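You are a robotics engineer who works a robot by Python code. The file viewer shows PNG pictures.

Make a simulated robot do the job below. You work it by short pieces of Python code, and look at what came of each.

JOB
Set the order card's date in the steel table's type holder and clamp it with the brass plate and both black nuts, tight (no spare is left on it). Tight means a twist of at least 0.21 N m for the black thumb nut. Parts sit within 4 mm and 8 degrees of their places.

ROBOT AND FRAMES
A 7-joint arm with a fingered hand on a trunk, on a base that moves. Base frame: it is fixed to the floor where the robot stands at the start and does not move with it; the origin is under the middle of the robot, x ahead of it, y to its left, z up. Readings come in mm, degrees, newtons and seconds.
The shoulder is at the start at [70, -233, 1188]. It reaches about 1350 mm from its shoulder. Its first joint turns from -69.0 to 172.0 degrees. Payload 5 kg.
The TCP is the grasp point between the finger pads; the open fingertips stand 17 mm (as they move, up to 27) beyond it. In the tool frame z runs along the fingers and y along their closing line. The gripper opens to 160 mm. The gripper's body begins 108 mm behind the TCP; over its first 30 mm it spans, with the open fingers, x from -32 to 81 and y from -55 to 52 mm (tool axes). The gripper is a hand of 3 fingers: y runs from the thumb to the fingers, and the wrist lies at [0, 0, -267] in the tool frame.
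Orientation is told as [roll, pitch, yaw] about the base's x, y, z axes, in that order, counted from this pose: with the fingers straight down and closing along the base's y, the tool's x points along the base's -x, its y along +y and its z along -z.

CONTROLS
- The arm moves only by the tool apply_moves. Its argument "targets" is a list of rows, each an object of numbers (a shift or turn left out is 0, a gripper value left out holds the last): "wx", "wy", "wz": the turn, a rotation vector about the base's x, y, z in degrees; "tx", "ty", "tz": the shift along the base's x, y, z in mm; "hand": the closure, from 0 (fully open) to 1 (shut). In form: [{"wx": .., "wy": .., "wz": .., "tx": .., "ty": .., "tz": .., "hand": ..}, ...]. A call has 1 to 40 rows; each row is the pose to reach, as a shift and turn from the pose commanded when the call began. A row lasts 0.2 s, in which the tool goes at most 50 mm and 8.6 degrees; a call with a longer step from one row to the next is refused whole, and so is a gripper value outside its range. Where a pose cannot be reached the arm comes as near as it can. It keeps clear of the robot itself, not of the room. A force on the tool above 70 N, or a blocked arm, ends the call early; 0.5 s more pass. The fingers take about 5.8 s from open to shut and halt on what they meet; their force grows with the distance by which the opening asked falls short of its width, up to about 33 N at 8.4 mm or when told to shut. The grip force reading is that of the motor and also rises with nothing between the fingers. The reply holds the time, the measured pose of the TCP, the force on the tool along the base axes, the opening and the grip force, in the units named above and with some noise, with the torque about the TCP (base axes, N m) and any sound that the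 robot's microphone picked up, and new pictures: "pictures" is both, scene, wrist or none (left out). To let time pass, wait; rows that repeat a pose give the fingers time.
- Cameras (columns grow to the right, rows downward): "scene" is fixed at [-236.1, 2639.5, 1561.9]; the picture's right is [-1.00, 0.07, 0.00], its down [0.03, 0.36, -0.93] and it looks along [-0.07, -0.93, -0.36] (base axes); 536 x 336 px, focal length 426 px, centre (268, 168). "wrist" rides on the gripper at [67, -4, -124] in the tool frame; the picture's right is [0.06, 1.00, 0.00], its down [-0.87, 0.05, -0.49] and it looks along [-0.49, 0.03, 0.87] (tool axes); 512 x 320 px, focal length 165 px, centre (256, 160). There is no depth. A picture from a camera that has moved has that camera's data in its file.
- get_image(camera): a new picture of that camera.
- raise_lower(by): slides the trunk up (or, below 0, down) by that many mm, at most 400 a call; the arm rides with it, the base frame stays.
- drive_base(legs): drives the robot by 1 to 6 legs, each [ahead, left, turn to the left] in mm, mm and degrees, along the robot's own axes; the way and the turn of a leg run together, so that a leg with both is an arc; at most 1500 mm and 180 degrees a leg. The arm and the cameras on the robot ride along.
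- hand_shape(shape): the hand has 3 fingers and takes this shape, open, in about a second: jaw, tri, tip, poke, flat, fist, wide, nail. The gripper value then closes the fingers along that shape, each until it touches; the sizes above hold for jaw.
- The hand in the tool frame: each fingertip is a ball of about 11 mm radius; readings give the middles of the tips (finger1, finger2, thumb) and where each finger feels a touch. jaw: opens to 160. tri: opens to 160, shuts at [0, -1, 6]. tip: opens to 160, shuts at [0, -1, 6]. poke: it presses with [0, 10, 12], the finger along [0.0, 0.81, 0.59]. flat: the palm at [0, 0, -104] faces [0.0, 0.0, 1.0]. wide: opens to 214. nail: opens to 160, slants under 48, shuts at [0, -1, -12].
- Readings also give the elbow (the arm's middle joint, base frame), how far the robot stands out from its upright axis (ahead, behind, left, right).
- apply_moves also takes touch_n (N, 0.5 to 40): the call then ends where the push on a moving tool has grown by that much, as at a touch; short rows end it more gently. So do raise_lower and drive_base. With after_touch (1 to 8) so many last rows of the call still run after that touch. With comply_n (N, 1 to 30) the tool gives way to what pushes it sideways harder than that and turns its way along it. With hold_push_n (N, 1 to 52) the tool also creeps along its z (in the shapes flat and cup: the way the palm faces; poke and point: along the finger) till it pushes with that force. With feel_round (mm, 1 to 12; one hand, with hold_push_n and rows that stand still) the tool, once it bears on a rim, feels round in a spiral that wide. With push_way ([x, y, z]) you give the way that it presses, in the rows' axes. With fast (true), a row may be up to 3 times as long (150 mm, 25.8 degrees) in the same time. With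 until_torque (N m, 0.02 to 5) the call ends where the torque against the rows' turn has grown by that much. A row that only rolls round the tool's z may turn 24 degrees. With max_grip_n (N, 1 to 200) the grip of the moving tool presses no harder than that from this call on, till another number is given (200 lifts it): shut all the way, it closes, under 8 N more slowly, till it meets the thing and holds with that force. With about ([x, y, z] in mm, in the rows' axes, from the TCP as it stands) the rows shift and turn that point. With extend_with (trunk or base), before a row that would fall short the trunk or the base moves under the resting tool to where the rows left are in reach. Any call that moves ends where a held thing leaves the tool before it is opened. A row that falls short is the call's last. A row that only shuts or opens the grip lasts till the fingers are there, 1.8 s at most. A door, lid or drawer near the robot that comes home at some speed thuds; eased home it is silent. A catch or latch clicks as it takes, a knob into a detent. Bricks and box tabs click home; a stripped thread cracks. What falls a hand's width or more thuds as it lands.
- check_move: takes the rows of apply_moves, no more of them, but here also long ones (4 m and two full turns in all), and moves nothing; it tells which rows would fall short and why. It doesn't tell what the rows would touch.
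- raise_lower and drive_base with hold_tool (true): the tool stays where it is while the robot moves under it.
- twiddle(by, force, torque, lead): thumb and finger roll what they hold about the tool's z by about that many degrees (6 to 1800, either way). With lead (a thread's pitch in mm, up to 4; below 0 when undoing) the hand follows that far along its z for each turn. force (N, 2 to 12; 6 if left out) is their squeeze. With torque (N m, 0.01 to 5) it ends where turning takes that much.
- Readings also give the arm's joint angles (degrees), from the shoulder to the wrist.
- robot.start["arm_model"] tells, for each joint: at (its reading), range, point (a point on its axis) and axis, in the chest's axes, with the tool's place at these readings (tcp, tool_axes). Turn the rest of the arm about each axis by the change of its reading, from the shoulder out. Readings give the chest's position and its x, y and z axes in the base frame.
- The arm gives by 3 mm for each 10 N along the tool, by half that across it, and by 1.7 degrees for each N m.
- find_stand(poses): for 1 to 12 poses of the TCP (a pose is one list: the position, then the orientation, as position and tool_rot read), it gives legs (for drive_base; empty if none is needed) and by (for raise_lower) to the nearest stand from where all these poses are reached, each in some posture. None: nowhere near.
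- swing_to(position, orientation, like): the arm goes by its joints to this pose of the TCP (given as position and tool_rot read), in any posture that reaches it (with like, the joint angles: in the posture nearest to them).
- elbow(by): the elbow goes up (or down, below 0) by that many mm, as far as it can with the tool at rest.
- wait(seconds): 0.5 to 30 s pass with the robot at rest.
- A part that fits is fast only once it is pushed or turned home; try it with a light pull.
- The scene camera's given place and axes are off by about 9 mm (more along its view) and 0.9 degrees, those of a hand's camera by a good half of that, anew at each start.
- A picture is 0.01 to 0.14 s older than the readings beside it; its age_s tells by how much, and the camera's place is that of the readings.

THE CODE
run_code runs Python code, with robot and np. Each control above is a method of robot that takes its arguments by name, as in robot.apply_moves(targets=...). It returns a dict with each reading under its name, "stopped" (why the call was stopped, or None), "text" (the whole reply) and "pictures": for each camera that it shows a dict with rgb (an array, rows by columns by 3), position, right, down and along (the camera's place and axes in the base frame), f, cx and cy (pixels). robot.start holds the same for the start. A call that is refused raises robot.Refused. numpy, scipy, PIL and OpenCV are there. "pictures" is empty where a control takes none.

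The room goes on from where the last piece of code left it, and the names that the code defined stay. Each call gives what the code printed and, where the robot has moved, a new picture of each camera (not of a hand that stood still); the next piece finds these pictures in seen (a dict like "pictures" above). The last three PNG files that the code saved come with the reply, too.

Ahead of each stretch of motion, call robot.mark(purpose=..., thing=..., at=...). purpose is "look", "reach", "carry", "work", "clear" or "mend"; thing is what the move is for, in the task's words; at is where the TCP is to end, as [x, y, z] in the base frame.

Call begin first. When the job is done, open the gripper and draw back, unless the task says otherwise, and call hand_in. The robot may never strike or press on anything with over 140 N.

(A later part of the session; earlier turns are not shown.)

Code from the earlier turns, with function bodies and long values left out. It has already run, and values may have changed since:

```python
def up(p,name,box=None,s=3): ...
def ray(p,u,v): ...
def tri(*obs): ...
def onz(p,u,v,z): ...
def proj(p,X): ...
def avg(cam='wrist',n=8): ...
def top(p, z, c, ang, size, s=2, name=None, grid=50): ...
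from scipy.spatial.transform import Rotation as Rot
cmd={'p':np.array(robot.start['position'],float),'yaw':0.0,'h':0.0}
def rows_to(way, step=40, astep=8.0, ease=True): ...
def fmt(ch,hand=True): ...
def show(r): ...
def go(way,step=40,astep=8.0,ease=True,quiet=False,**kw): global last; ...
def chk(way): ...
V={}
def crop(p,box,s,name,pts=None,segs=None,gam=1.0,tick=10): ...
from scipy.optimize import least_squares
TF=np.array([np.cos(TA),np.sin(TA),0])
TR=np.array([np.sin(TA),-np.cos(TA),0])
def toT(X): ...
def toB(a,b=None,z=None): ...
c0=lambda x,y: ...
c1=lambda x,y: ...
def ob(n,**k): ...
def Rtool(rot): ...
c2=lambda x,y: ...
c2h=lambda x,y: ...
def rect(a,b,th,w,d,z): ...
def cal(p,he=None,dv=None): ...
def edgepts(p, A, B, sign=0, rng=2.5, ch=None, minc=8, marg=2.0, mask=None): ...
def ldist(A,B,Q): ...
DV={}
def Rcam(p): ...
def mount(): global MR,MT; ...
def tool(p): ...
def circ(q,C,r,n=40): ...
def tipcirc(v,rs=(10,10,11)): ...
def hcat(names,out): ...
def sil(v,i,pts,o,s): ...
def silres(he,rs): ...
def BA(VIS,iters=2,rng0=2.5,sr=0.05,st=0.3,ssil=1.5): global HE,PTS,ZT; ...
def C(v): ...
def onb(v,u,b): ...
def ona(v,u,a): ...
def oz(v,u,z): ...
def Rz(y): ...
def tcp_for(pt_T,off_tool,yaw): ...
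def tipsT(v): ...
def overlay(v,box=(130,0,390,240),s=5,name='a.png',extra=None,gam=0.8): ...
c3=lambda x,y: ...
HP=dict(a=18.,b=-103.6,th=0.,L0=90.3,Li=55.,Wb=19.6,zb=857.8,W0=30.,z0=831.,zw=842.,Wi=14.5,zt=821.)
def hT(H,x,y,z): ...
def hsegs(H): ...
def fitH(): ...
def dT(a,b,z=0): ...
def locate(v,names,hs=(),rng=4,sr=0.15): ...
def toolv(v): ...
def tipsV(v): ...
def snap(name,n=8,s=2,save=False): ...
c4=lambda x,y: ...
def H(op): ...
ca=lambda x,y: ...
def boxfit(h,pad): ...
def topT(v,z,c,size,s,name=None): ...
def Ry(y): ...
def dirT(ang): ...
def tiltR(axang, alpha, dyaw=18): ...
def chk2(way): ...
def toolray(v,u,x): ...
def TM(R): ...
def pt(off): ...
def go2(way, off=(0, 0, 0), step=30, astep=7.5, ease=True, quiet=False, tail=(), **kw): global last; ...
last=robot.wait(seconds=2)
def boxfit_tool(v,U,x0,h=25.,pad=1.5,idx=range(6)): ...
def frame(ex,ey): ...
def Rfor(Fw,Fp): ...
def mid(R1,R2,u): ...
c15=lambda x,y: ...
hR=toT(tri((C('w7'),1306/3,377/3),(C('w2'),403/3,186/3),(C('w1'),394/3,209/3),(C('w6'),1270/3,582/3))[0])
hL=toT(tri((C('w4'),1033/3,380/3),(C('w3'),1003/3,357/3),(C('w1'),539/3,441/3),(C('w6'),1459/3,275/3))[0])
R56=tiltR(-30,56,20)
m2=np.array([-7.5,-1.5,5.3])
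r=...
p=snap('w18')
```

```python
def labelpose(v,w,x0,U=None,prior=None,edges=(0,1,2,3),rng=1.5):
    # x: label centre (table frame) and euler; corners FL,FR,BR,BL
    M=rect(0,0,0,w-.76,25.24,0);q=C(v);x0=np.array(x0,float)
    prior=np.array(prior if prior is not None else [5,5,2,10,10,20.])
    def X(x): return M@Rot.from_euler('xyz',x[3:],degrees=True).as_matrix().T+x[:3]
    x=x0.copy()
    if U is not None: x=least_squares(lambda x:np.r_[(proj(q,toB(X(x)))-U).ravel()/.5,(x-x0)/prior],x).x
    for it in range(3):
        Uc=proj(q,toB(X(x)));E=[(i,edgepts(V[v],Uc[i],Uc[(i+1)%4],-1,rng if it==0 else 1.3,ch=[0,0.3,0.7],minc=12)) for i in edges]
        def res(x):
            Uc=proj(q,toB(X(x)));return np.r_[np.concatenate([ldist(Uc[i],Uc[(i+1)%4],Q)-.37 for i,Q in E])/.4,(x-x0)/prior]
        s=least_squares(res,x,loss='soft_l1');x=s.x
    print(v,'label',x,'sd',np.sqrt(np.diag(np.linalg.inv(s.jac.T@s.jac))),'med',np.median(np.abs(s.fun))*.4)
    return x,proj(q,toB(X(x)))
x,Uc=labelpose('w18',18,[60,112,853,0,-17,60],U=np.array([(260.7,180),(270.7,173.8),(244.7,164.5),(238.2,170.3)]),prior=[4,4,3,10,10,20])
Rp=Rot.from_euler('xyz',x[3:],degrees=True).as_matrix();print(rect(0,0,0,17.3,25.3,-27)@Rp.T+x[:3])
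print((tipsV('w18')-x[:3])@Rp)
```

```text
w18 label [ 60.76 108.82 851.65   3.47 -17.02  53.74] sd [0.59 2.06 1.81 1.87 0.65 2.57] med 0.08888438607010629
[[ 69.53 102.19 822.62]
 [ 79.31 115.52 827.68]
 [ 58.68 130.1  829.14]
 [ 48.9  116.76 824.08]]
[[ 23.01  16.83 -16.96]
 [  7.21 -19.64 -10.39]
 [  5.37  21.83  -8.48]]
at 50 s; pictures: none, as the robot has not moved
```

```python
r=go2([(toB(61,118,844),tiltR(-30,-24,20),None),(toB(61,118,841.8),None,None)],off=m2,step=1.5,astep=4,touch_n=2.5)
r=go2([(None,None,None)],tail=(H(34),))
p=snap('w19');print(tipsV('w19'));crop(p,(195,85,325,205),8,'a.png',gam=0.7)
```

```text
{'stopped': None, 'clock': 51.1, 'position': [752.2, -96.7, 844.5], 'tool_rot': [-8.7, -22.4, 134.9], 'force': [0.4, 0.2, -0.2], 'wrist_torque': [0.02, -0.01, 0.02], 'opening': 8.9, 'gripper_force': 24.1, 'fingertips': [[15.4, -4.1, 1.1], [-14.5, 22.1, 7.6], [-0.2, -16.7, 3.5]], 'joint angles': [109.7, 35.3, -121.5, 101.4, -49.9, 28.9, -63.1]}
{'touch': [None, [-11.7, 15.6, 7.2], [-2.8, -9.4, 3.8]], "joints allow a turn about the tool's z of": [240.0, -120.0]}
{'stopped': None, 'clock': 52.6, 'position': [753.6, -97.1, 846.0], 'tool_rot': [-8.8, -22.2, 135.2], 'force': [1.1, 1.8, 6.0], 'wrist_torque': [-0.08, -0.01, -0.01], 'opening': 34.6, 'gripper_force': 0.1, 'fingertips': [[15.3, 23.4, 4.3], [-14.6, 28.6, 5.9], [-0.2, -29.0, 5.3]], 'joint angles': [109.9, 35.3, -121.5, 101.3, -50.0, 29.0, -63.1]}
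{'mean force': [0.4, 0.33, 1.81], 'touch': [[21.4, 21.6, 16.8], None, None], "joints allow a turn about the tool's z of": [240.0, -120.0]}
[[ 87.48 134.35 833.36]
 [ 88.24 105.4  842.56]
 [ 34.4  130.23 845.69]]
at 53 s; pictures: scene, wrist, a.png
```

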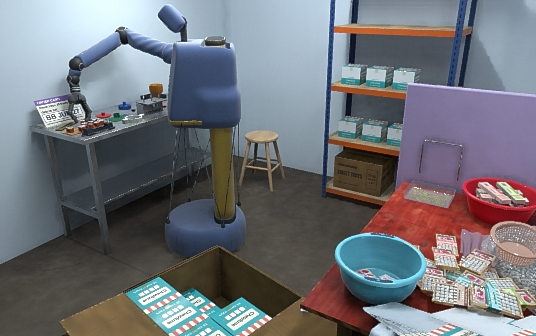

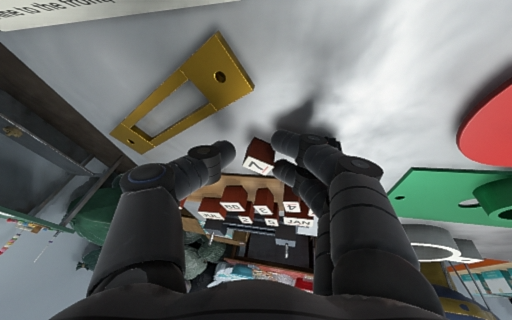

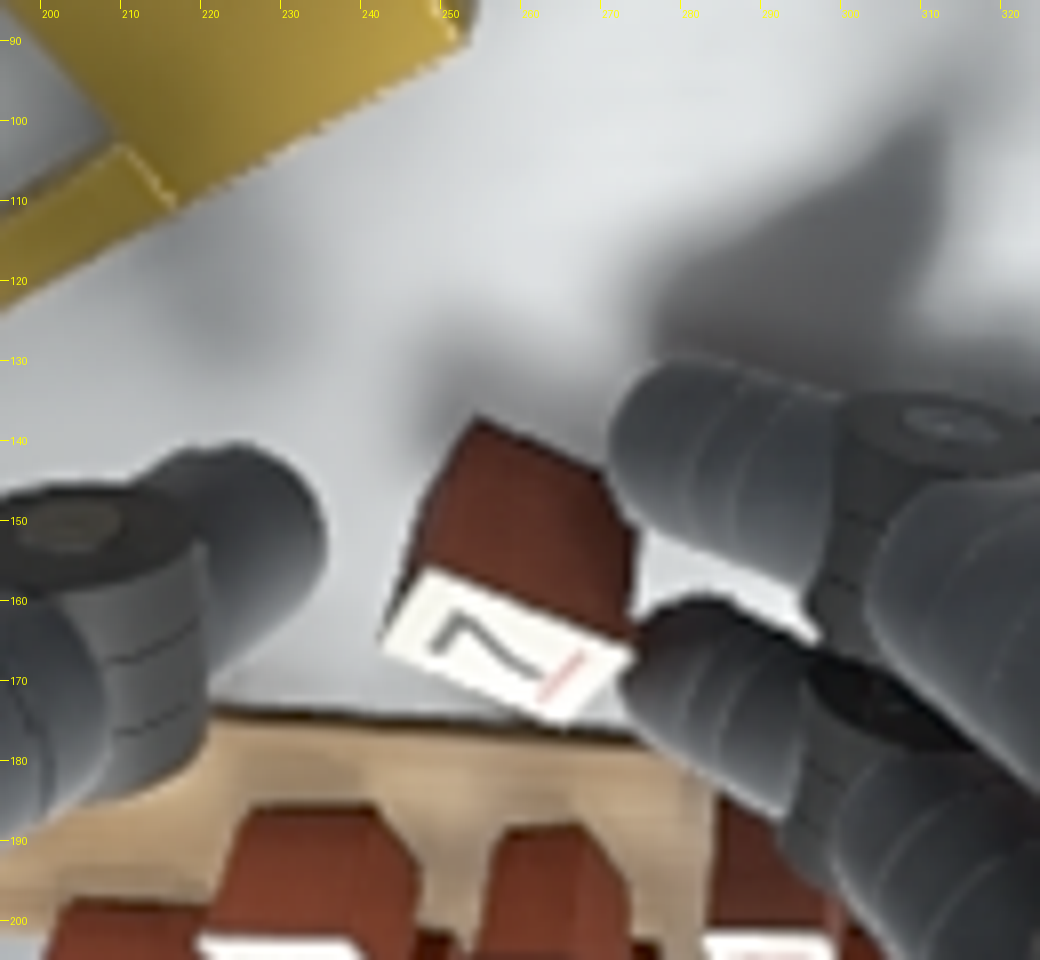

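```python
x,Uc=labelpose('w19',18,[63,115,848.5,0,0,53],U=np.array([(265,175.8),(274.8,166.8),(248.3,155.3),(242.2,165.6)]),prior=[4,4,.5,.3,.3,20])
m1=np.array([7.5,-1.0,5.6])
def pinchpt(a,b,th,x0,z): return toB(a,b,z)+dirT(th)*x0
Rg=Ry(53.3+x[5]-20)
robot.mark(purpose='reach',thing='type piece 7',at=(pinchpt(x[0],x[1],x[5],-2.5,842.5)-TM(Rg)@m1).tolist())
r=go2([(pt(m1)+dT(1,-1,12),mid(cmd['R'],Rg,.1),H(38)),(pinchpt(x[0],x[1],x[5],0,861),mid(cmd['R'],Rg,.5),H(40)),(pinchpt(x[0],x[1],x[5],-2.5,856),Rg,H(36))],off=m1,step=8)
p=snap('w20');x,Uc=labelpose('w20',18,x,prior=[4,4,1.5,.3,.3,20],rng=3);print(tipsV('w20'));crop(p,(195,85,325,205),8,'a.png',gam=0.7,pts=Uc)
```

```text
w19 label [ 64.68 115.35 848.31  -0.05  -0.06  57.66] sd [0.22 0.61 0.46 0.3  0.28 0.95] med 0.09198396589410018
{'stopped': None, 'clock': 54.8, 'position': [742.0, -80.8, 861.4], 'tool_rot': [0.2, 0.0, 91.0], 'force': [0.3, 0.4, -0.6], 'wrist_torque': [0.02, 0.04, 0.01], 'opening': 36.7, 'gripper_force': 0.0, 'fingertips': [[14.3, 28.3, 6.4], [-14.5, 28.7, 5.8], [-0.6, -30.0, 4.3]], 'joint angles': [113.6, 24.6, -119.6, 105.9, -65.8, 15.3, -11.9]}
{"joints allow a turn about the tool's z of": [180.0, -170.0]}
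w20 label [ 63.16 115.06 846.62  -0.09   0.02  57.98] sd [0.28 0.23 0.81 0.3  0.31 0.59] med 0.10779689032268064
[[ 85.66  94.37 855.31]
 [ 63.05  76.53 856.06]
 [ 38.36 131.58 857.26]]
at 55 s; pictures: scene, wrist, a.png
```

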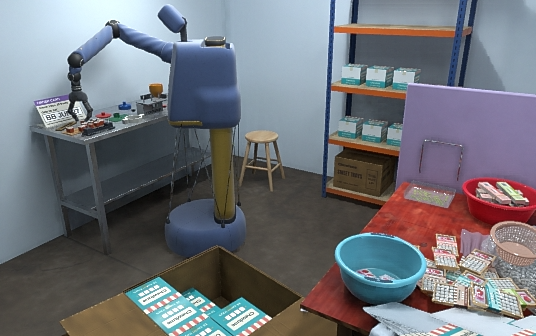

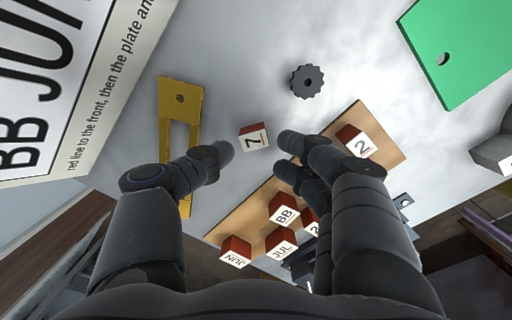

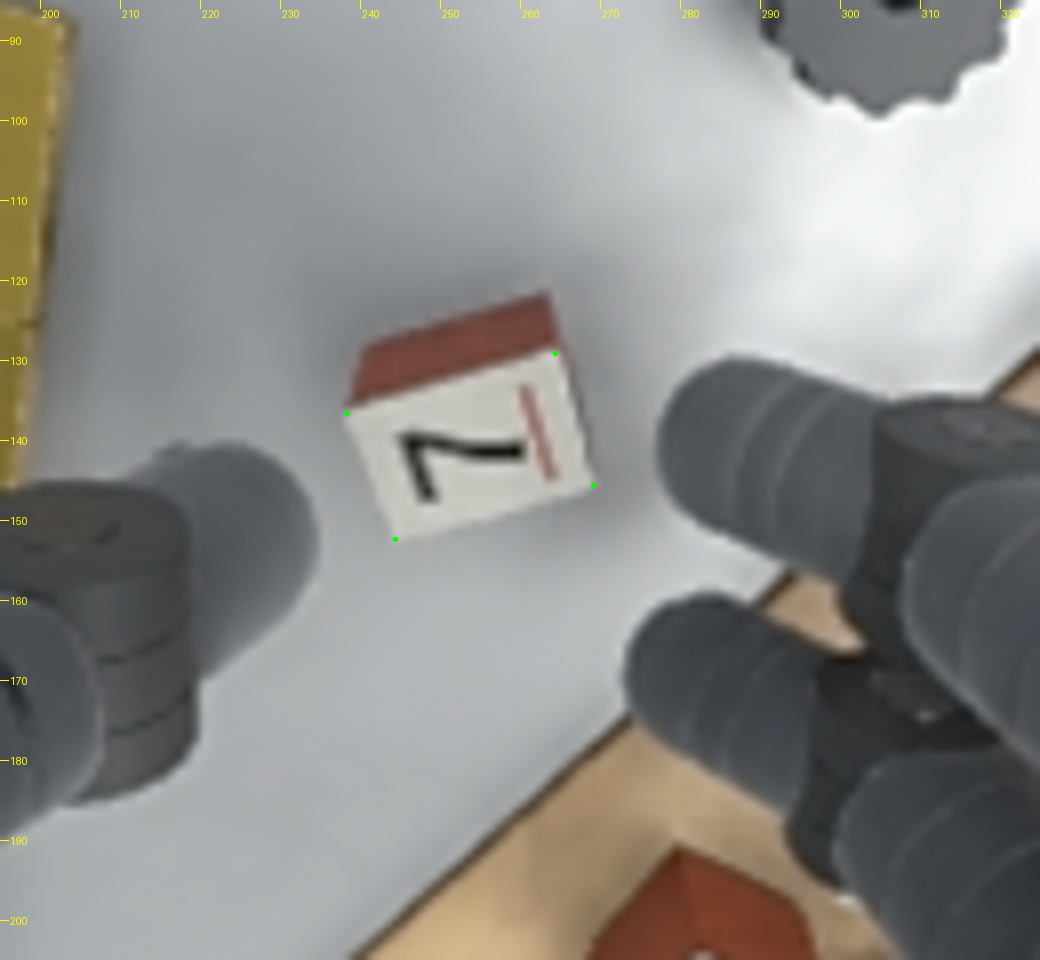

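```python
def bias(v): return toolv(v)[0]-V[v]['cmd']['p']
t=pinchpt(x[0],x[1],x[5],-2.2,840.6)-bias('w20');print(toT(t))
r=go2([(t+[0,0,7],Ry(53.3+x[5]-20),H(33)),(t,None,H(30))],off=m1,step=6,tail=(1.0,),max_grip_n=20)
p=snap('w21');x,Uc=labelpose('w21',18,x,prior=[4,4,1.5,3,3,20],rng=4);crop(p,(205,105,305,205),7,'t1.png',gam=0.7,pts=Uc)
def rel(v,x): return (tipsV(v)-x[:3])@Rot.from_euler('xyz',x[3:],degrees=True).as_matrix()
print(rel('w21',x))
robot.mark(purpose='carry',thing='type piece 7',at=toB(53.6,-108,861).tolist())
r=go2([(cmd['p']+[0,0,12],None,1.0)],step=5)
p=snap('w22');x,Uc=labelpose('w22',18,x+[0,0,12,0,0,0],prior=[4,4,1.5,3,3,20],rng=4);crop(p,(205,105,305,205),7,'t2.png',gam=0.7,pts=Uc);hcat(['t1.png','t2.png'],'a.png')
print(rel('w22',x))
```

```text
[ 62.91 112.89 840.52]
{'stopped': None, 'clock': 57.6, 'position': [741.6, -80.2, 845.8], 'tool_rot': [0.1, 0.1, 91.1], 'force': [0.4, 0.4, 0.2], 'wrist_torque': [-0.04, 0.02, -0.03], 'opening': 12.5, 'gripper_force': 19.5, 'fingertips': [[15.1, 21.7, 6.9], [-14.7, -2.3, 0.9], [-0.1, -16.7, 3.5]], 'joint angles': [112.5, 24.4, -119.9, 105.8, -65.4, 14.1, -11.9]}
{'touch': [[12.3, 15.3, 6.2], None, [2.9, -8.5, 4.3]], "joints allow a turn about the tool's z of": [190.0, -170.0]}
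w21 label [ 62.15 113.46 847.22   2.63   2.44  63.96] sd [0.45 0.52 1.54 3.67 2.41 1.27] med 0.14072250882245668
[[ -3.59 -25.35  -6.86]
 [-19.86   9.61  -3.24]
 [ -0.3   15.93  -5.37]]
{'stopped': None, 'clock': 58.8, 'position': [742.2, -81.1, 856.6], 'tool_rot': [0.1, 0.1, 91.1], 'force': [0.3, 0.6, -0.5], 'wrist_torque': [0.0, -0.02, 0.0], 'opening': 12.5, 'gripper_force': 20.0, 'fingertips': [[15.1, 21.7, 6.9], [-14.7, -2.3, 0.9], [-0.1, -16.7, 3.5]], 'joint angles': [113.2, 24.6, -119.5, 105.9, -66.0, 14.9, -12.0]}
{'touch': [[11.6, 14.5, 5.9], None, [2.4, -8.5, 4.1]], "joints allow a turn about the tool's z of": [190.0, -170.0]}
w22 label [ 62.41 114.68 859.43   3.05   3.56  63.55] sd [0.41 0.46 1.37 2.71 2.17 1.04] med 0.11418965714948487
[[ -3.46 -25.41  -7.38]
 [-20.11   9.42  -4.22]
 [ -0.57  15.91  -6.06]]
at 59 s; pictures: scene, wrist, a.png
```

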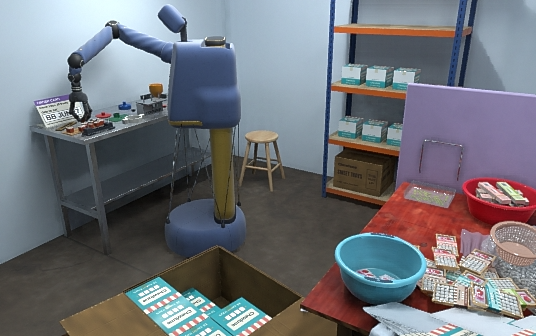

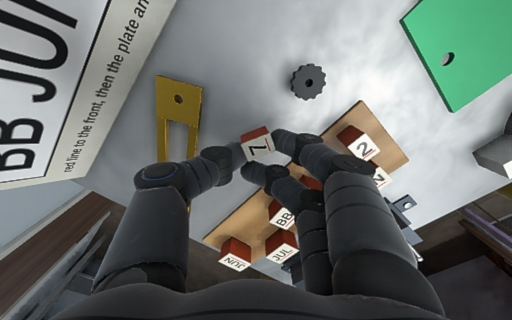

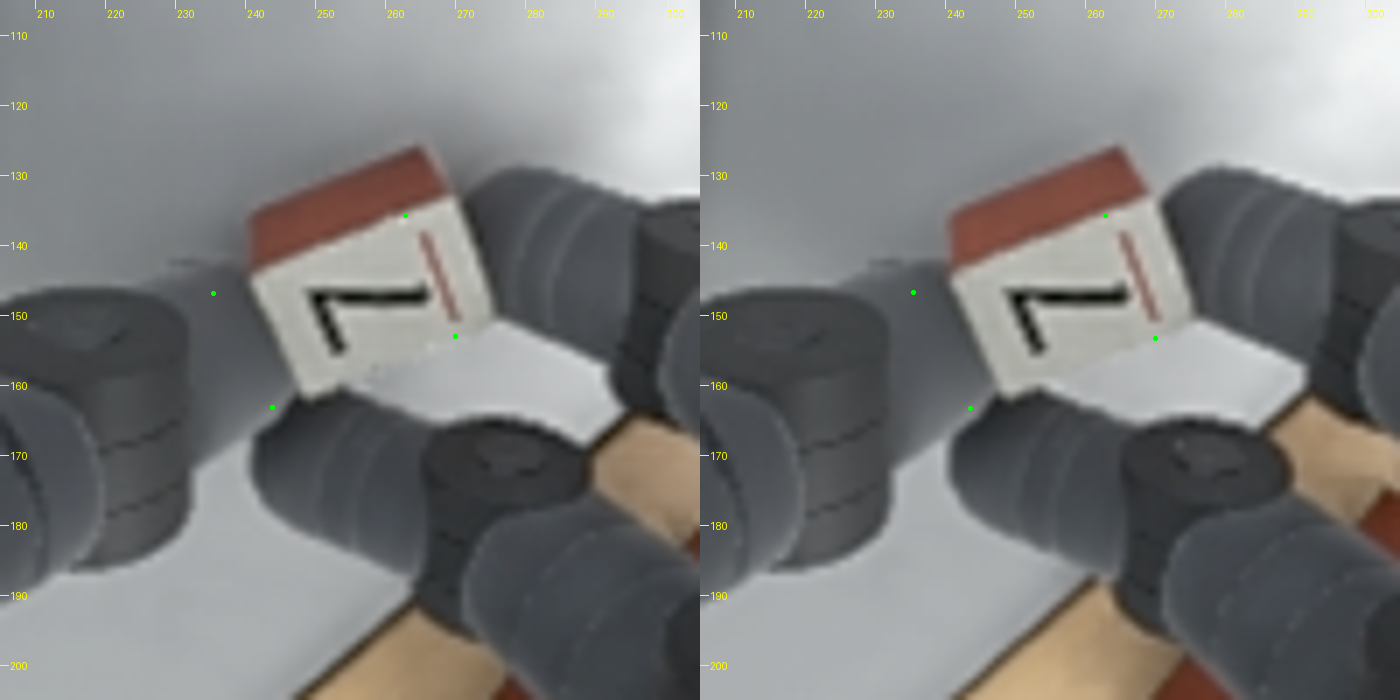

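```python
HB=24.0
def piecepose(v,w,x0,U=None,side=1,prior=None,edges=(0,1,2,3),sedges=(0,1,2),fithb=False):
    global HB
    x,_=labelpose(v,w,x0,U,prior,edges);q=C(v);x0=np.array(x0,float);prior=np.array(prior if prior is not None else [5,5,2,10,10,20.])
    def X(x): return np.vstack([rect(0,0,0,w-.76,25.24,0),rect(0,0,0,w-.3,25.7,-x[6])])@Rot.from_euler('xyz',x[3:6],degrees=True).as_matrix().T+x[:3]
    i,j=side,(side+1)%4;SE=[[(i,i+4),(i+4,j+4),(j+4,j)][k] for k in sedges];x=np.r_[x,HB]
    for it in range(3):
        Uc=proj(q,toB(X(x)))
        E=[(k,(k+1)%4,edgepts(V[v],Uc[k],Uc[(k+1)%4],-1,1.3,ch=[0,0.3,0.7],minc=12),.37,.4) for k in edges]
        E+=[(a,b,edgepts(V[v],Uc[a],Uc[b],0,2.2 if it==0 else 1.3,ch=[.3,.59,.11],minc=8,marg=1.5),0,.5) for a,b in SE]
        def res(x):
            Uc=proj(q,toB(X(x)));return np.r_[np.concatenate([(ldist(Uc[a],Uc[b],Q)-o)/s for a,b,Q,o,s in E]),(x[:6]-x0)/prior,(x[6]-HB)/(5 if fithb else .1)]
        s=least_squares(res,x,loss='soft_l1');x=s.x
    print(v,'piece',x,'sd',np.sqrt(np.diag(np.linalg.inv(s.jac.T@s.jac))),[len(e[2]) for e in E])
    if fithb: HB=x[6]
    return x[:6],proj(q,toB(X(x)))
_=piecepose('w20',18,[63.16,115.06,846.6,0,0,58],prior=[4,4,1.5,.2,.2,20],fithb=True)
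x,Uc=piecepose('w22',18,[66,112,858,0,0,62],U=np.array([(275.8,150),(269.8,132.7),(240.3,144.2),(248.3,162.3)]))
print(rel('w22',x));crop(V['w22'],(225,115,295,185),12,'a.png',gam=0.7,pts=Uc)
```

```text
w20 label [ 63.06 114.97 846.31  -0.02   0.04  57.94] sd [0.26 0.21 0.74 0.2  0.2  0.59] med 0.11430149912863696
w20 piece [ 63.16 115.03 846.57  -0.02   0.03  57.72  24.03] sd [0.25 0.2  0.7  0.2  0.2  0.51 0.62] [10, 19, 10, 18, 4, 17, 3]
w22 label [ 67.89 112.8  861.06   5.83   2.55  61.99] sd [0.26 0.26 0.82 3.56 2.31 1.04] med 0.07102514282837014
w22 piece [ 67.89 112.79 860.87   6.76   1.09  61.75  24.03] sd [0.21 0.19 0.64 0.94 0.35 0.56 0.1 ] [12, 22, 12, 3, 4, 19, 5]
[[ -3.94 -20.41  -7.65]
 [-21.44  14.1   -5.99]
 [ -2.2   20.96  -9.16]]
at 59 s; pictures: a.png
```

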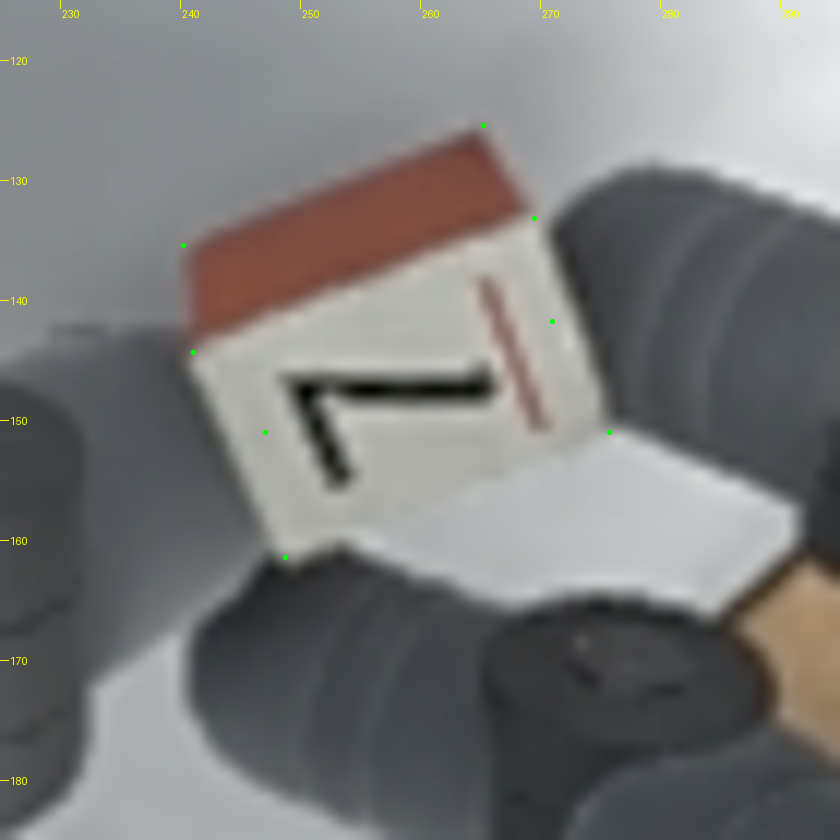

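```python
TB=np.array([TR,TF,[0,0,1]]).T
def inhand(v,x):
    o,R=toolv(v);return (toB(x[:3])-o)@R, R.T@TB@Rot.from_euler('xyz',x[3:],degrees=True).as_matrix()
def predict(v,c,Fp):
    o,R=toolv(v);return np.r_[toT(o+R@c),Rot.from_matrix(TB.T@R@Fp).as_euler('xyz',degrees=True)]
c,Fp=inhand('w22',x);Rn=Rfor(TB,Fp);print(c,Rn.as_euler('xyz',degrees=True))
robot.mark(purpose='carry',thing='type piece 7',at=(toB(62.5,-104,863)-TM(Rn)@c).tolist())
R0=cmd['R']
r=go2([(toB(67,106,886),mid(R0,Rn,.1),1.0),(toB(65,70,897),mid(R0,Rn,.3),1.0),(toB(61,-75,897),mid(R0,Rn,.95),1.0),(toB(61,-101,892),Rn,1.0),(toB(61,-104,875),Rn,1.0)],off=c,step=20)
p=snap('w23');S=hsegs(HP)
HS=['Rin','RF','RB','Rout','Lin','LF','LB','woF','woB','wiF','wiB','btF','btB']
crop(p,(150,30,370,230),6,'a.png',gam=0.7,segs=[proj(C('w23'),S[n]) for n in HS])
```

```text
[10.93  2.36 -3.07] [ 5.92  3.53 29.45]
{'stopped': None, 'clock': 62.0, 'position': [579.6, 48.2, 869.3], 'tool_rot': [6.2, 4.0, 29.5], 'force': [-0.3, -0.6, -0.2], 'wrist_torque': [-0.04, 0.02, 0.01], 'opening': 12.2, 'gripper_force': 20.7, 'fingertips': [[15.1, 21.7, 6.9], [-14.0, -2.9, 0.3], [0.3, -17.8, 3.6]], 'joint angles': [107.9, 19.4, -106.2, 118.4, -68.9, 15.6, 69.8]}
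{'touch': [[12.2, 15.1, 6.8], None, [3.1, -9.6, 4.2]], "joints allow a turn about the tool's z of": [100.0, -250.0]}
at 62 s; pictures: scene, wrist, a.png
```

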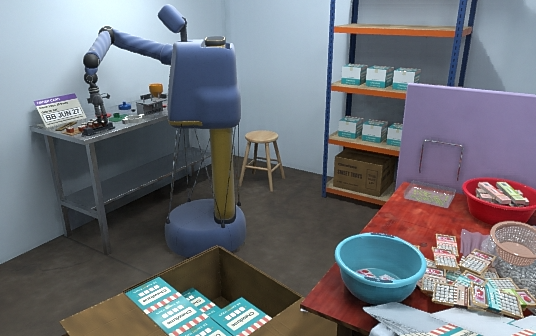

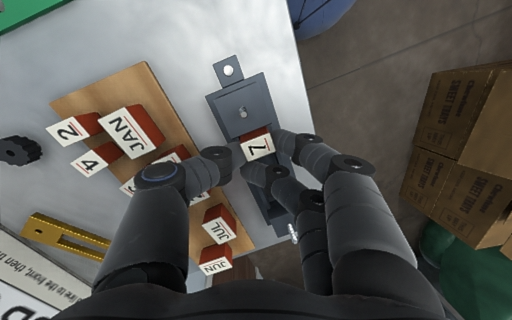

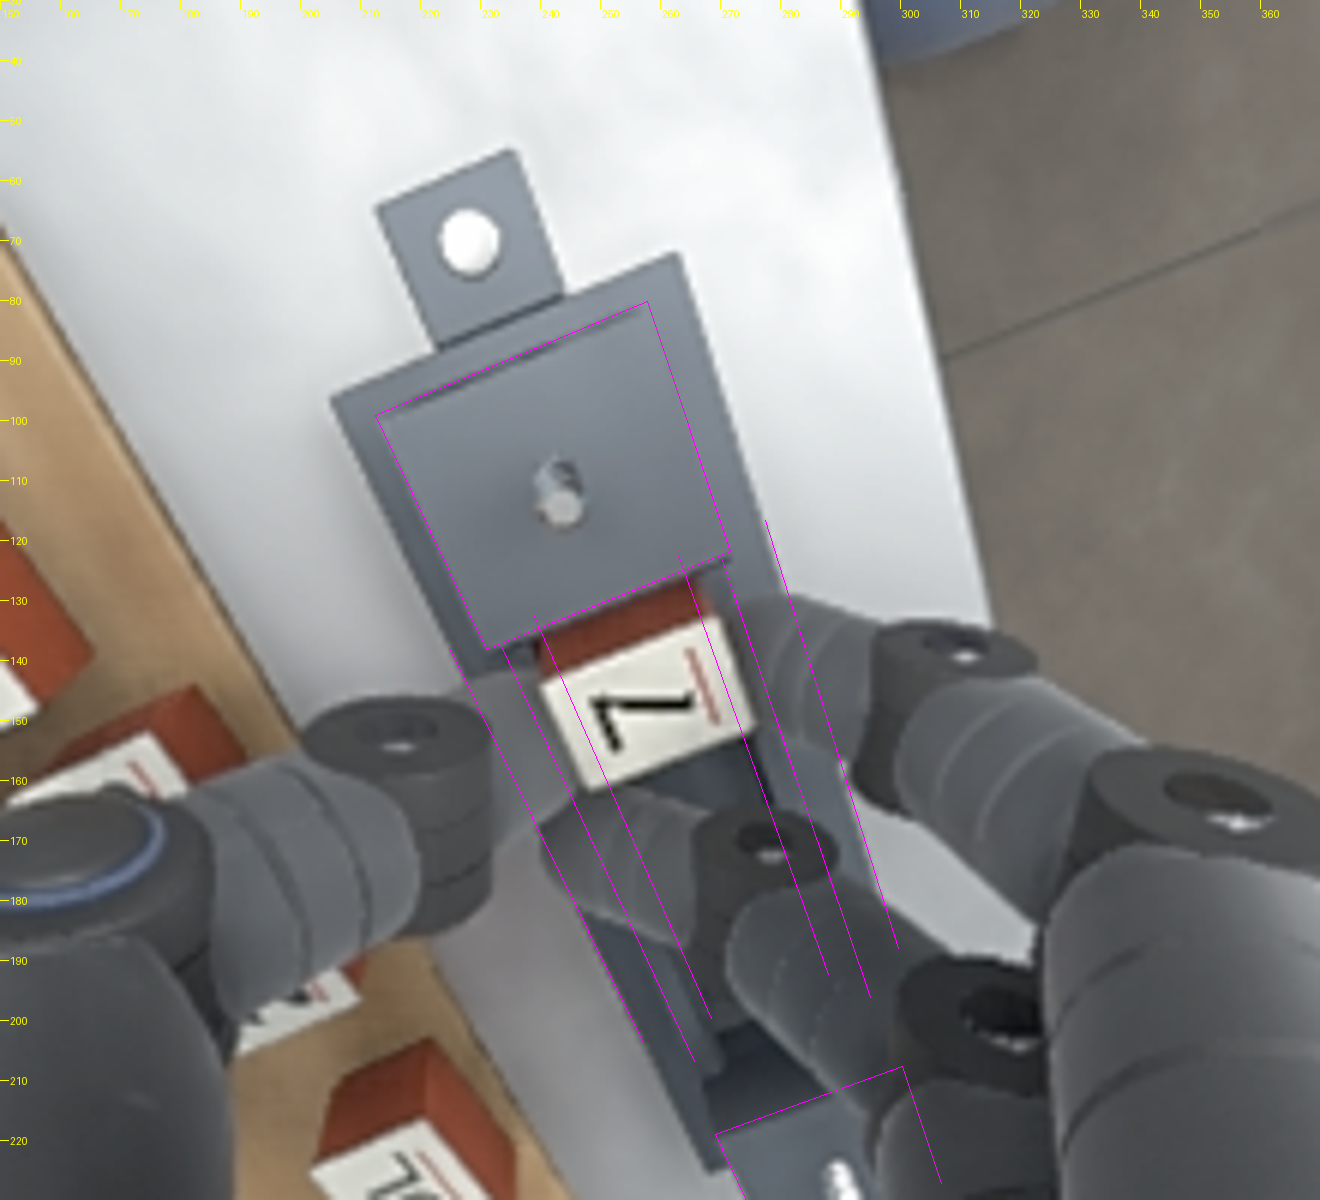

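```python
_hs=hsegs
def hsegs(H):
    S=_hs(H);L0,W0,z0=H['L0'],H['W0'],H['z0'];E={}
    for n,s in (('L',-1),('R',1)):
        E['be'+n]=((s*L0,-W0,z0),(s*L0,-12,z0));E['be2'+n]=((s*L0,12,z0),(s*L0,W0,z0))
        E['bF'+n]=((s*50,-W0,z0),(s*L0,-W0,z0));E['bB'+n]=((s*50,W0,z0),(s*L0,W0,z0))
    S.update({k:toB(np.array([hT(H,*a),hT(H,*b)])) for k,(a,b) in E.items()});return S
locate('w23',['JAN'],['beR','be2R','bFR','bBR','bBL','RB','Rin'],rng=2)
x,Uc=piecepose('w23',18,predict('w23',c,Fp),sedges=(0,2),prior=[2,2,1,1,.5,2])
```

```text
w23 dv [-0.82  0.04  1.83 -0.46  0.88  0.3 ] med 0.18609531390606548 tcp T [ 49.15 -97.22 870.29] vs reading [-2.48  1.38  0.97] vs cmd [-2.88  0.59 -0.75]
w23 label [  58.43 -103.32  874.73   -1.04    0.86   -1.87] sd [0.23 0.07 0.52 0.92 0.48 0.51] med 0.0458166736674025
w23 piece [  58.45 -103.32  874.78   -0.65    0.82   -1.95   24.03] sd [0.23 0.07 0.52 0.88 0.47 0.52 0.1 ] [12, 22, 12, 20, 4, 1]
at 62 s; pictures: none, as the robot has not moved
```

```python
DV.pop('w23')
locate('w23',[],['beR','be2R','bFR','bBR','bBL','Rin','LB','Lin'],rng=2)
x,Uc=piecepose('w23',18,predict('w23',c,Fp),sedges=(0,2),prior=[2,2,1,1,.5,2])
overlay('w23',(20,40,320,290),4,extra=Uc)
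```

```text
w23 dv [ 0.6  -0.14  0.04  0.24  1.1  -0.62] med 0.09501936251180419 tcp T [ 52.33 -98.68 869.71] vs reading [ 0.7  -0.08  0.38] vs cmd [ 0.3  -0.87 -1.33]
w23 label [  61.67 -104.54  874.34   -0.58   -0.63   -0.19] sd [0.21 0.07 0.53 0.92 0.48 0.51] med 0.045518139659047246
w23 piece [  61.69 -104.54  874.39   -0.19   -0.67   -0.26   24.03] sd [0.21 0.07 0.52 0.88 0.47 0.51 0.1 ] [12, 22, 12, 20, 4, 1]
at 62 s; pictures: a.png
```

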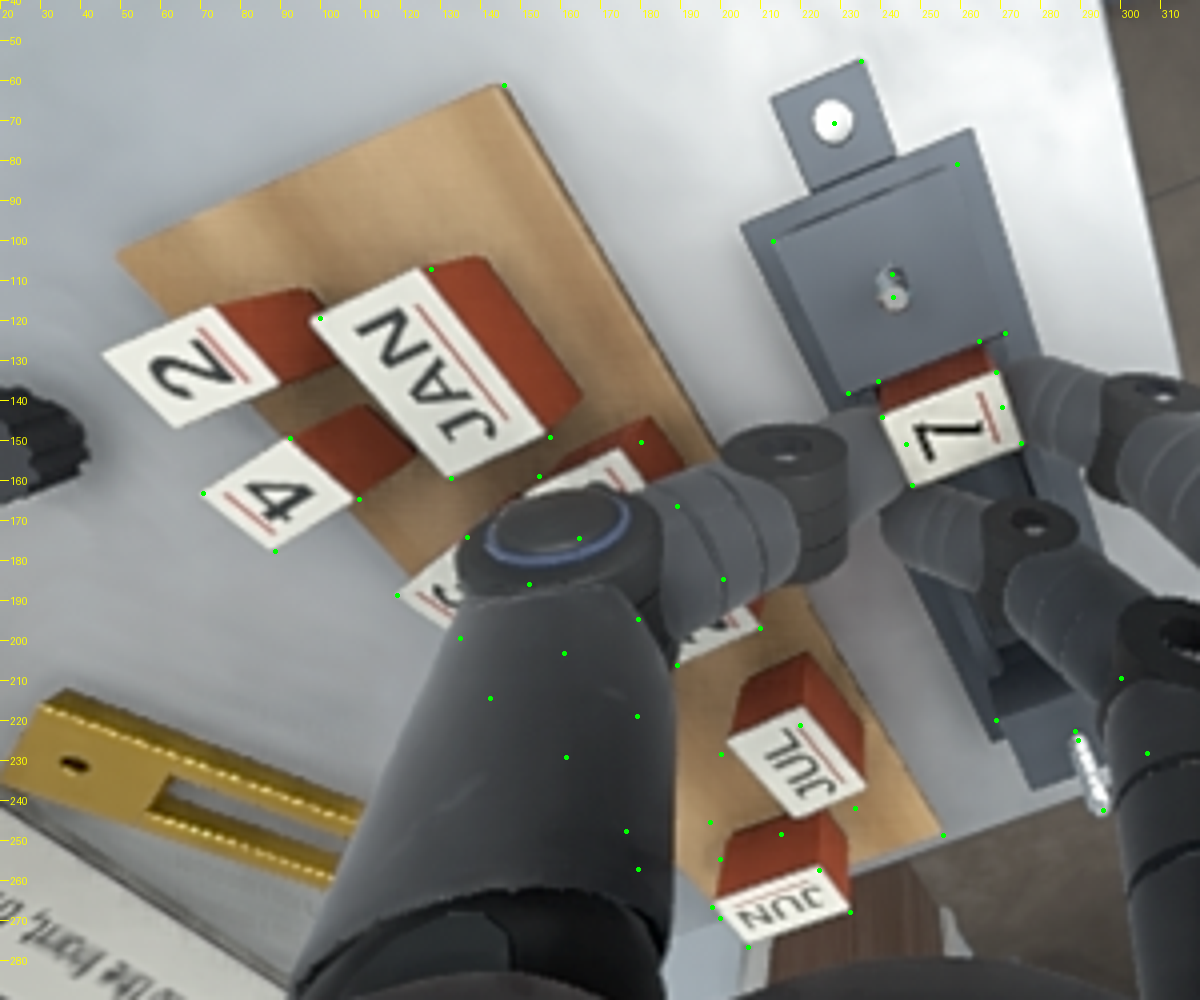

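```python
q0=pt(c)+dT(0.8,0.5)
r=go2([(q0+[0,0,-3],None,1.0),(q0+[0,0,-16.5],None,1.0)],off=c,step=2,touch_n=2.5,ease=False)
p=snap('w24');locate('w24',[],['beR','be2R','bFR','bBR','bBL','Rin','LB','Lin'],rng=2.5)
x,Uc=piecepose('w24',18,predict('w24',c,Fp),sedges=(),prior=[2,2,1,1,.5,2]);print(tipsV('w24'))
def touchT(v):
    o,R=toolv(v);return [None if t is None else toT(o+R@np.array(t)) for t in last.get('touch',[])]
print(touchT('w24'))
S=hsegs(HP);crop(p,(190,60,330,200),8,'a.png',gam=0.7,pts=Uc,segs=[proj(C('w24'),S[n]) for n in ['beR','bFR','bBR','Rin','woF','woB']])
```

```text
{'stopped': "stopped in row 5: the force on the tool changed by as much as was asked; the commanded pose now lies on the row's line, as far along as the tool got", 'clock': 63.4, 'position': [579.1, 46.7, 865.3], 'tool_rot': [6.2, 3.9, 29.5], 'force': [0.0, 0.0, 0.7], 'wrist_torque': [-0.02, 0.0, 0.03], 'opening': 10.6, 'gripper_force': 19.4, 'fingertips': [[14.9, 21.4, 7.8], [-14.0, -2.9, 0.3], [0.0, -18.1, 4.6]], 'joint angles': [107.5, 19.5, -106.3, 118.5, -68.8, 15.2, 69.7]}
{'touch': [[12.5, 14.3, 6.3], None, [4.1, -9.6, 5.8]], "joints allow a turn about the tool's z of": [100.0, -250.0], 'stopped in row 5': "the force on the tool changed by as much as was asked; the commanded pose now lies on the row's line, as far along as the tool got"}
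w24 dv [ 0.58 -0.31 -0.01  0.64  0.97 -0.4 ] med 0.08185083800527362 tcp T [ 53.11 -98.77 865.88] vs reading [ 0.7  -0.07  0.14] vs cmd [ 0.28 -1.45  0.58]
w24 label [  62.65 -103.72  869.93   -1.26   -0.62   -1.19] sd [0.21 0.08 0.53 1.28 0.49 0.59] med 0.10127534142091191
w24 piece [  62.65 -103.72  869.93   -1.26   -0.62   -1.19   24.03] sd [0.21 0.08 0.53 1.28 0.49 0.59 0.1 ] [12, 22, 12, 20]
[[  58.11 -125.16  861.51]
 [  41.55  -90.51  864.21]
 [  60.67  -82.95  859.44]]
[array([  58.8 , -117.57,  862.08]), None, array([ 60.95, -92.46, 859.45])]
at 63 s; pictures: scene, wrist, a.png
```

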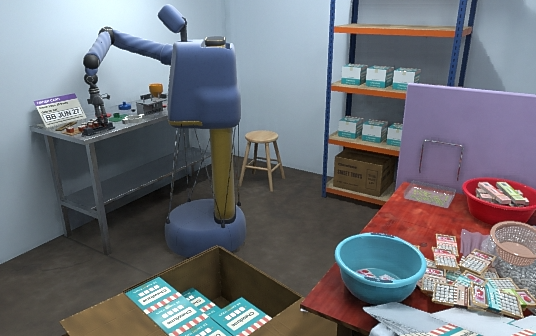

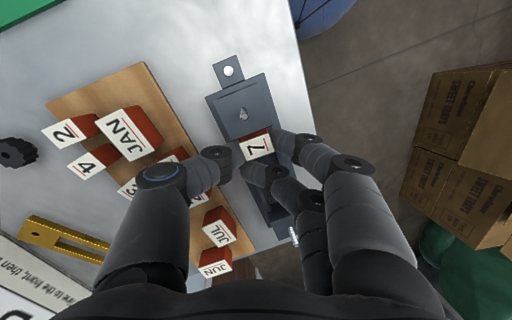

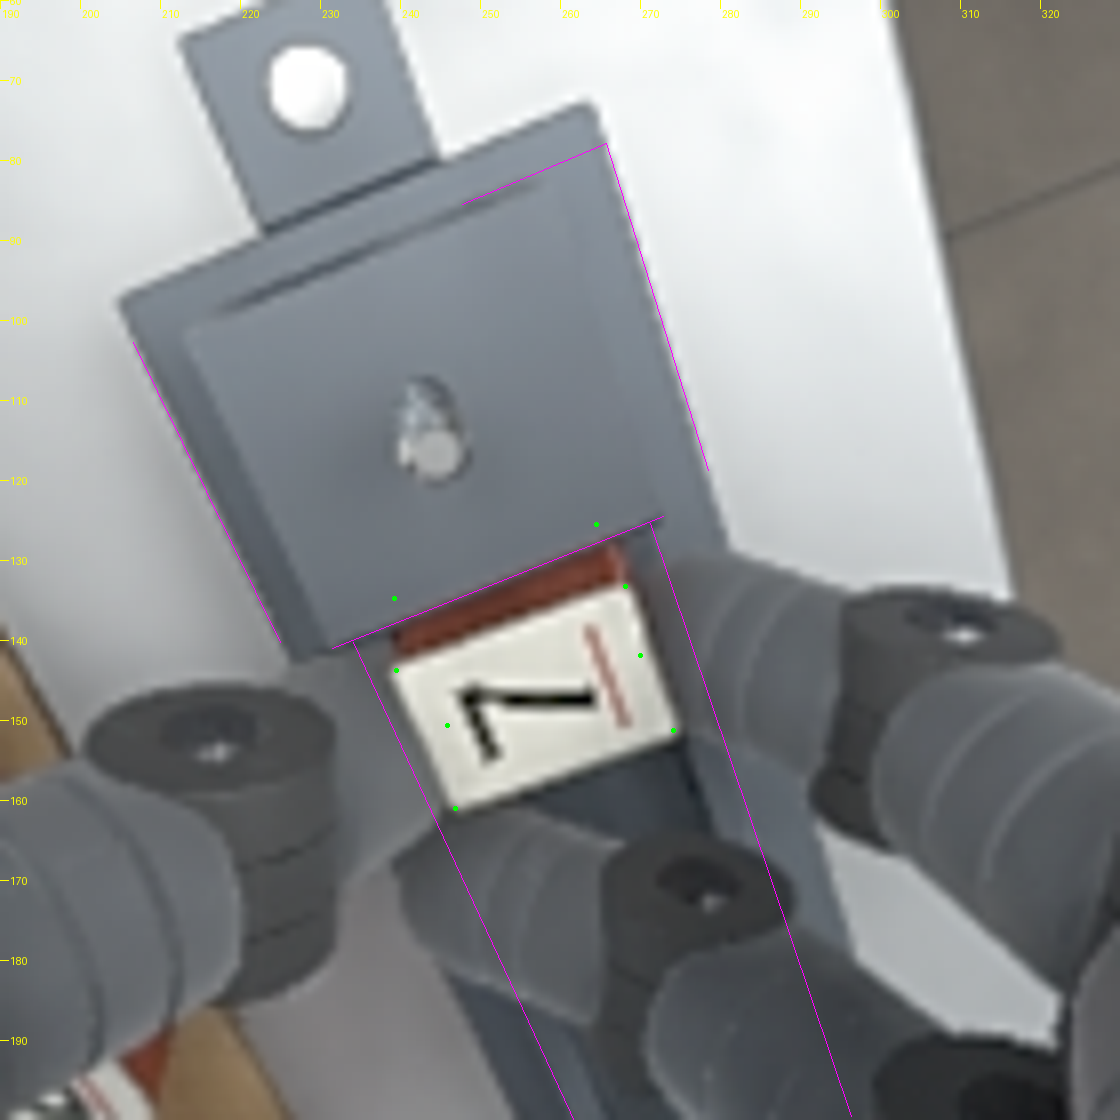

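```python
def hsegs(H):
    S=_hs(H);L0,W0,z0=95.2,H['W0'],H['z0'];E={}
    for n,s in (('L',-1),('R',1)):
        E['be'+n]=((s*L0,-W0,z0),(s*L0,-12,z0));E['be2'+n]=((s*L0,12,z0),(s*L0,W0,z0))
        E['bF'+n]=((s*55,-W0,z0),(s*L0,-W0,z0));E['bB'+n]=((s*55,W0,z0),(s*L0,W0,z0))
    S.update({k:toB(np.array([hT(H,*a),hT(H,*b)])) for k,(a,b) in E.items()});return S
print(oz('w1',c1(790,276),831.8),oz('w2',c2h(588,292),831.8),oz('w4',c4(443,398),831.8),oz('w23',(150+678/6,30+252/6),831.8))
r=go2([(pt(c)+dT(-0.7,0,-1),None,1.0),(pt(c)+dT(-0.7,0,-5),None,1.0)],off=c,step=1.3,touch_n=9,ease=False)
p=snap('w25');locate('w25',[],['beR','be2R','bFR','bBR','bBL','Rin','LB','Lin'],rng=2.5)
x,Uc=piecepose('w25',18,predict('w25',c,Fp),sedges=(),prior=[2,2,1,2,1,2]);print(tipsV('w25'),touchT('w25'),np.array(r['force'])@TB)
```

```text
[112.26 -73.47 831.8 ] [112.7  -73.89 831.8 ] [-78.36 -66.89 831.8 ] [ 113.32 -133.8   831.8 ]
{'stopped': None, 'clock': 64.6, 'position': [580.9, 46.0, 860.6], 'tool_rot': [6.1, 3.9, 29.6], 'force': [1.1, -0.5, 1.6], 'wrist_torque': [0.0, -0.02, -0.02], 'opening': 10.6, 'gripper_force': 20.6, 'fingertips': [[14.9, 21.4, 7.8], [-14.0, -2.9, 0.3], [0.0, -18.1, 4.6]], 'joint angles': [107.2, 19.4, -106.5, 118.3, -68.8, 15.0, 69.5]}
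{'touch': [[10.7, 14.3, 6.3], None, [3.6, -11.1, 4.4]], "joints allow a turn about the tool's z of": [100.0, -250.0]}
w25 dv [ 0.36 -0.13  0.06  1.39  0.43 -0.45] med 0.11062625042144952 tcp T [ 52.79 -97.92 861.87] vs reading [ 0.25 -1.19  0.33] vs cmd [ 0.66 -0.61  1.57]
w25 label [  62.28 -102.46  865.56   -3.4    -0.08   -0.8 ] sd [0.25 0.08 0.61 2.05 0.84 0.77] med 0.08306898319534428
w25 piece [  62.28 -102.46  865.57   -3.41   -0.07   -0.8    24.03] sd [0.25 0.08 0.61 2.05 0.84 0.77 0.1 ] [12, 22, 12, 20]
[[  57.79 -124.32  857.52]
 [  41.22  -89.67  860.22]
 [  60.33  -82.11  855.38]] [array([  56.83, -116.  ,  857.94]), None, array([ 60.73, -89.88, 856.59])] [-0.26  1.18  1.6 ]
at 65 s; pictures: scene, wrist
```

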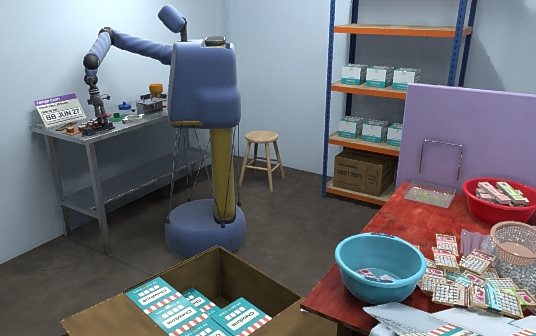

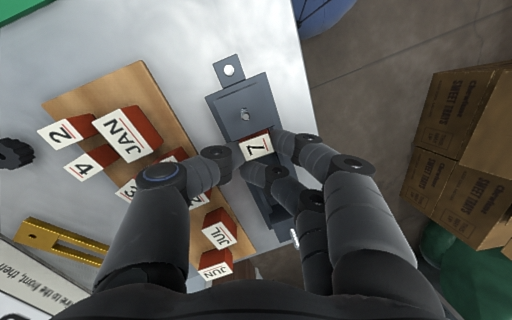

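```python
r=go2([(pt(c)+dT(0,0.4,-3.5),None,1.0)],off=c,step=1.2,touch_n=8,ease=False)
p=snap('w26');locate('w26',[],['beR','be2R','bFR','bBR','bBL','Rin','LB','Lin'],rng=2.5)
x,Uc=piecepose('w26',18,predict('w26',c,Fp),sedges=(),prior=[2,2,1,2,1,2]);print(tipsV('w26'),touchT('w26'),np.array(r['force'])@TB)
S=hsegs(HP);crop(p,(190,60,330,200),8,'a.png',gam=0.7,pts=Uc,segs=[proj(C('w26'),S[n]) for n in ['beR','bFR','bBR','Rin','woF','woB']])
```

```text
{'stopped': None, 'clock': 65.5, 'position': [580.5, 46.1, 860.0], 'tool_rot': [5.8, 4.0, 29.6], 'force': [1.2, -1.7, 8.9], 'wrist_torque': [-0.17, -0.07, 0.02], 'opening': 10.7, 'gripper_force': 19.6, 'fingertips': [[14.9, 21.4, 7.8], [-14.0, -2.9, 0.3], [0.0, -18.1, 4.6]], 'joint angles': [107.2, 19.3, -106.6, 118.3, -68.9, 14.8, 69.5]}
{'touch': [[12.6, 14.1, 5.8], None, [1.9, -12.6, 8.0]], "joints allow a turn about the tool's z of": [100.0, -250.0]}
w26 dv [ 0.44 -0.13  0.05  0.99  0.5  -0.47] med 0.10493829412603733 tcp T [ 52.78 -97.79 860.72] vs reading [ 0.52 -0.86  0.24] vs cmd [ 0.64 -0.88  3.92]
w26 label [  62.2  -102.63  864.64   -3.16   -0.4    -0.54] sd [0.24 0.08 0.58 1.99 0.77 0.75] med 0.07045730171366182
w26 piece [  62.2  -102.63  864.64   -3.16   -0.4    -0.54   24.03] sd [0.24 0.08 0.58 1.99 0.77 0.75 0.1 ] [12, 22, 12, 20]
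[[  57.78 -124.17  856.29]
 [  41.21  -89.54  859.09]
 [  60.31  -81.96  854.29]] [array([  58.63, -116.38,  857.35]), None, array([ 59.88, -88.13, 851.62])] [0.65 1.98 8.9 ]
at 66 s; pictures: scene, wrist, a.png
```

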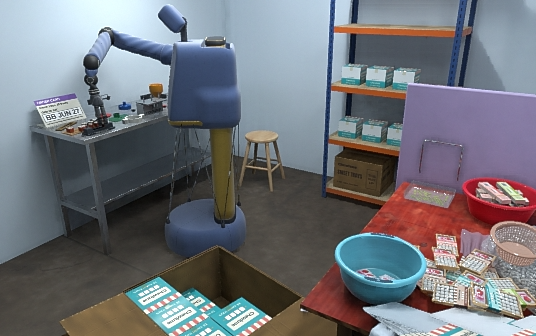

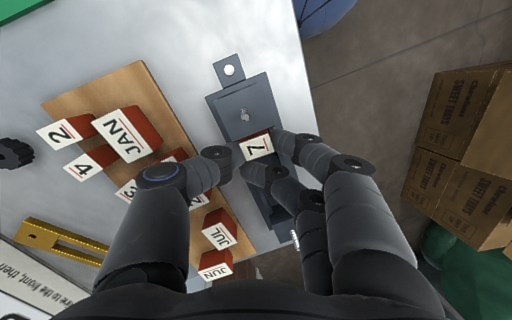

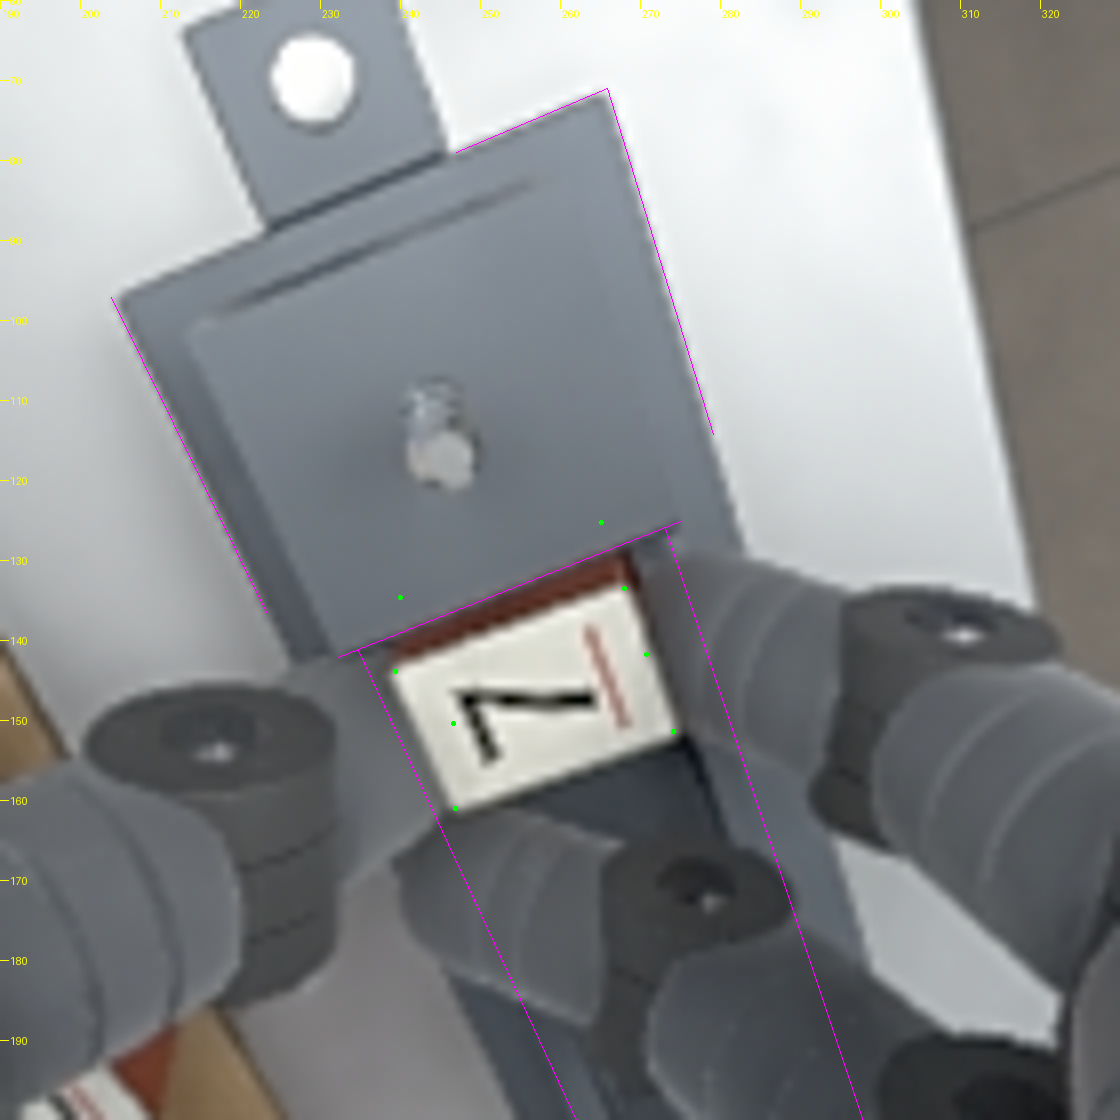

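```python
robot.mark(purpose='clear',thing='type piece 7',at=(cmd['p']+[0,0,30]).tolist())
r=go2([(pt(c)+dT(0,-0.4,3.2),None,1.0)],off=c,step=4,tail=(H(35),))
p=snap('w27');locate('w27',[],['beR','be2R','bFR','bBR','bBL','Rin','LB','Lin'],rng=2.5)
S=hsegs(HP);crop(p,(190,60,330,200),8,'a.png',gam=0.7,pts=proj(C('w27'),toB(rect(62.3,-104,0,17.3,25.3,858.3))),segs=[proj(C('w27'),S[n]) for n in ['beR','bFR','bBR','Rin','woF','woB']])
```

```text
{'stopped': None, 'clock': 67.2, 'position': [579.2, 45.6, 860.2], 'tool_rot': [6.3, 4.0, 29.5], 'force': [1.0, 0.1, 0.1], 'wrist_torque': [0.02, 0.0, 0.01], 'opening': 35.0, 'gripper_force': 0.1, 'fingertips': [[15.0, 27.4, 6.2], [-15.1, 25.9, 5.1], [-0.7, -30.5, 4.4]], 'joint angles': [107.1, 19.5, -106.5, 118.4, -68.8, 14.8, 69.6]}
{'touch': [None, [-9.0, 25.9, 18.4], None], "joints allow a turn about the tool's z of": [100.0, -250.0]}
w27 dv [ 0.51 -0.32  0.04  0.92  1.18 -0.55] med 0.08816568512692402 tcp T [ 53.31 -98.42 860.57] vs reading [ 0.34 -0.17  0.48] vs cmd [ 1.18 -1.11  0.57]
at 67 s; pictures: scene, wrist, a.png
```

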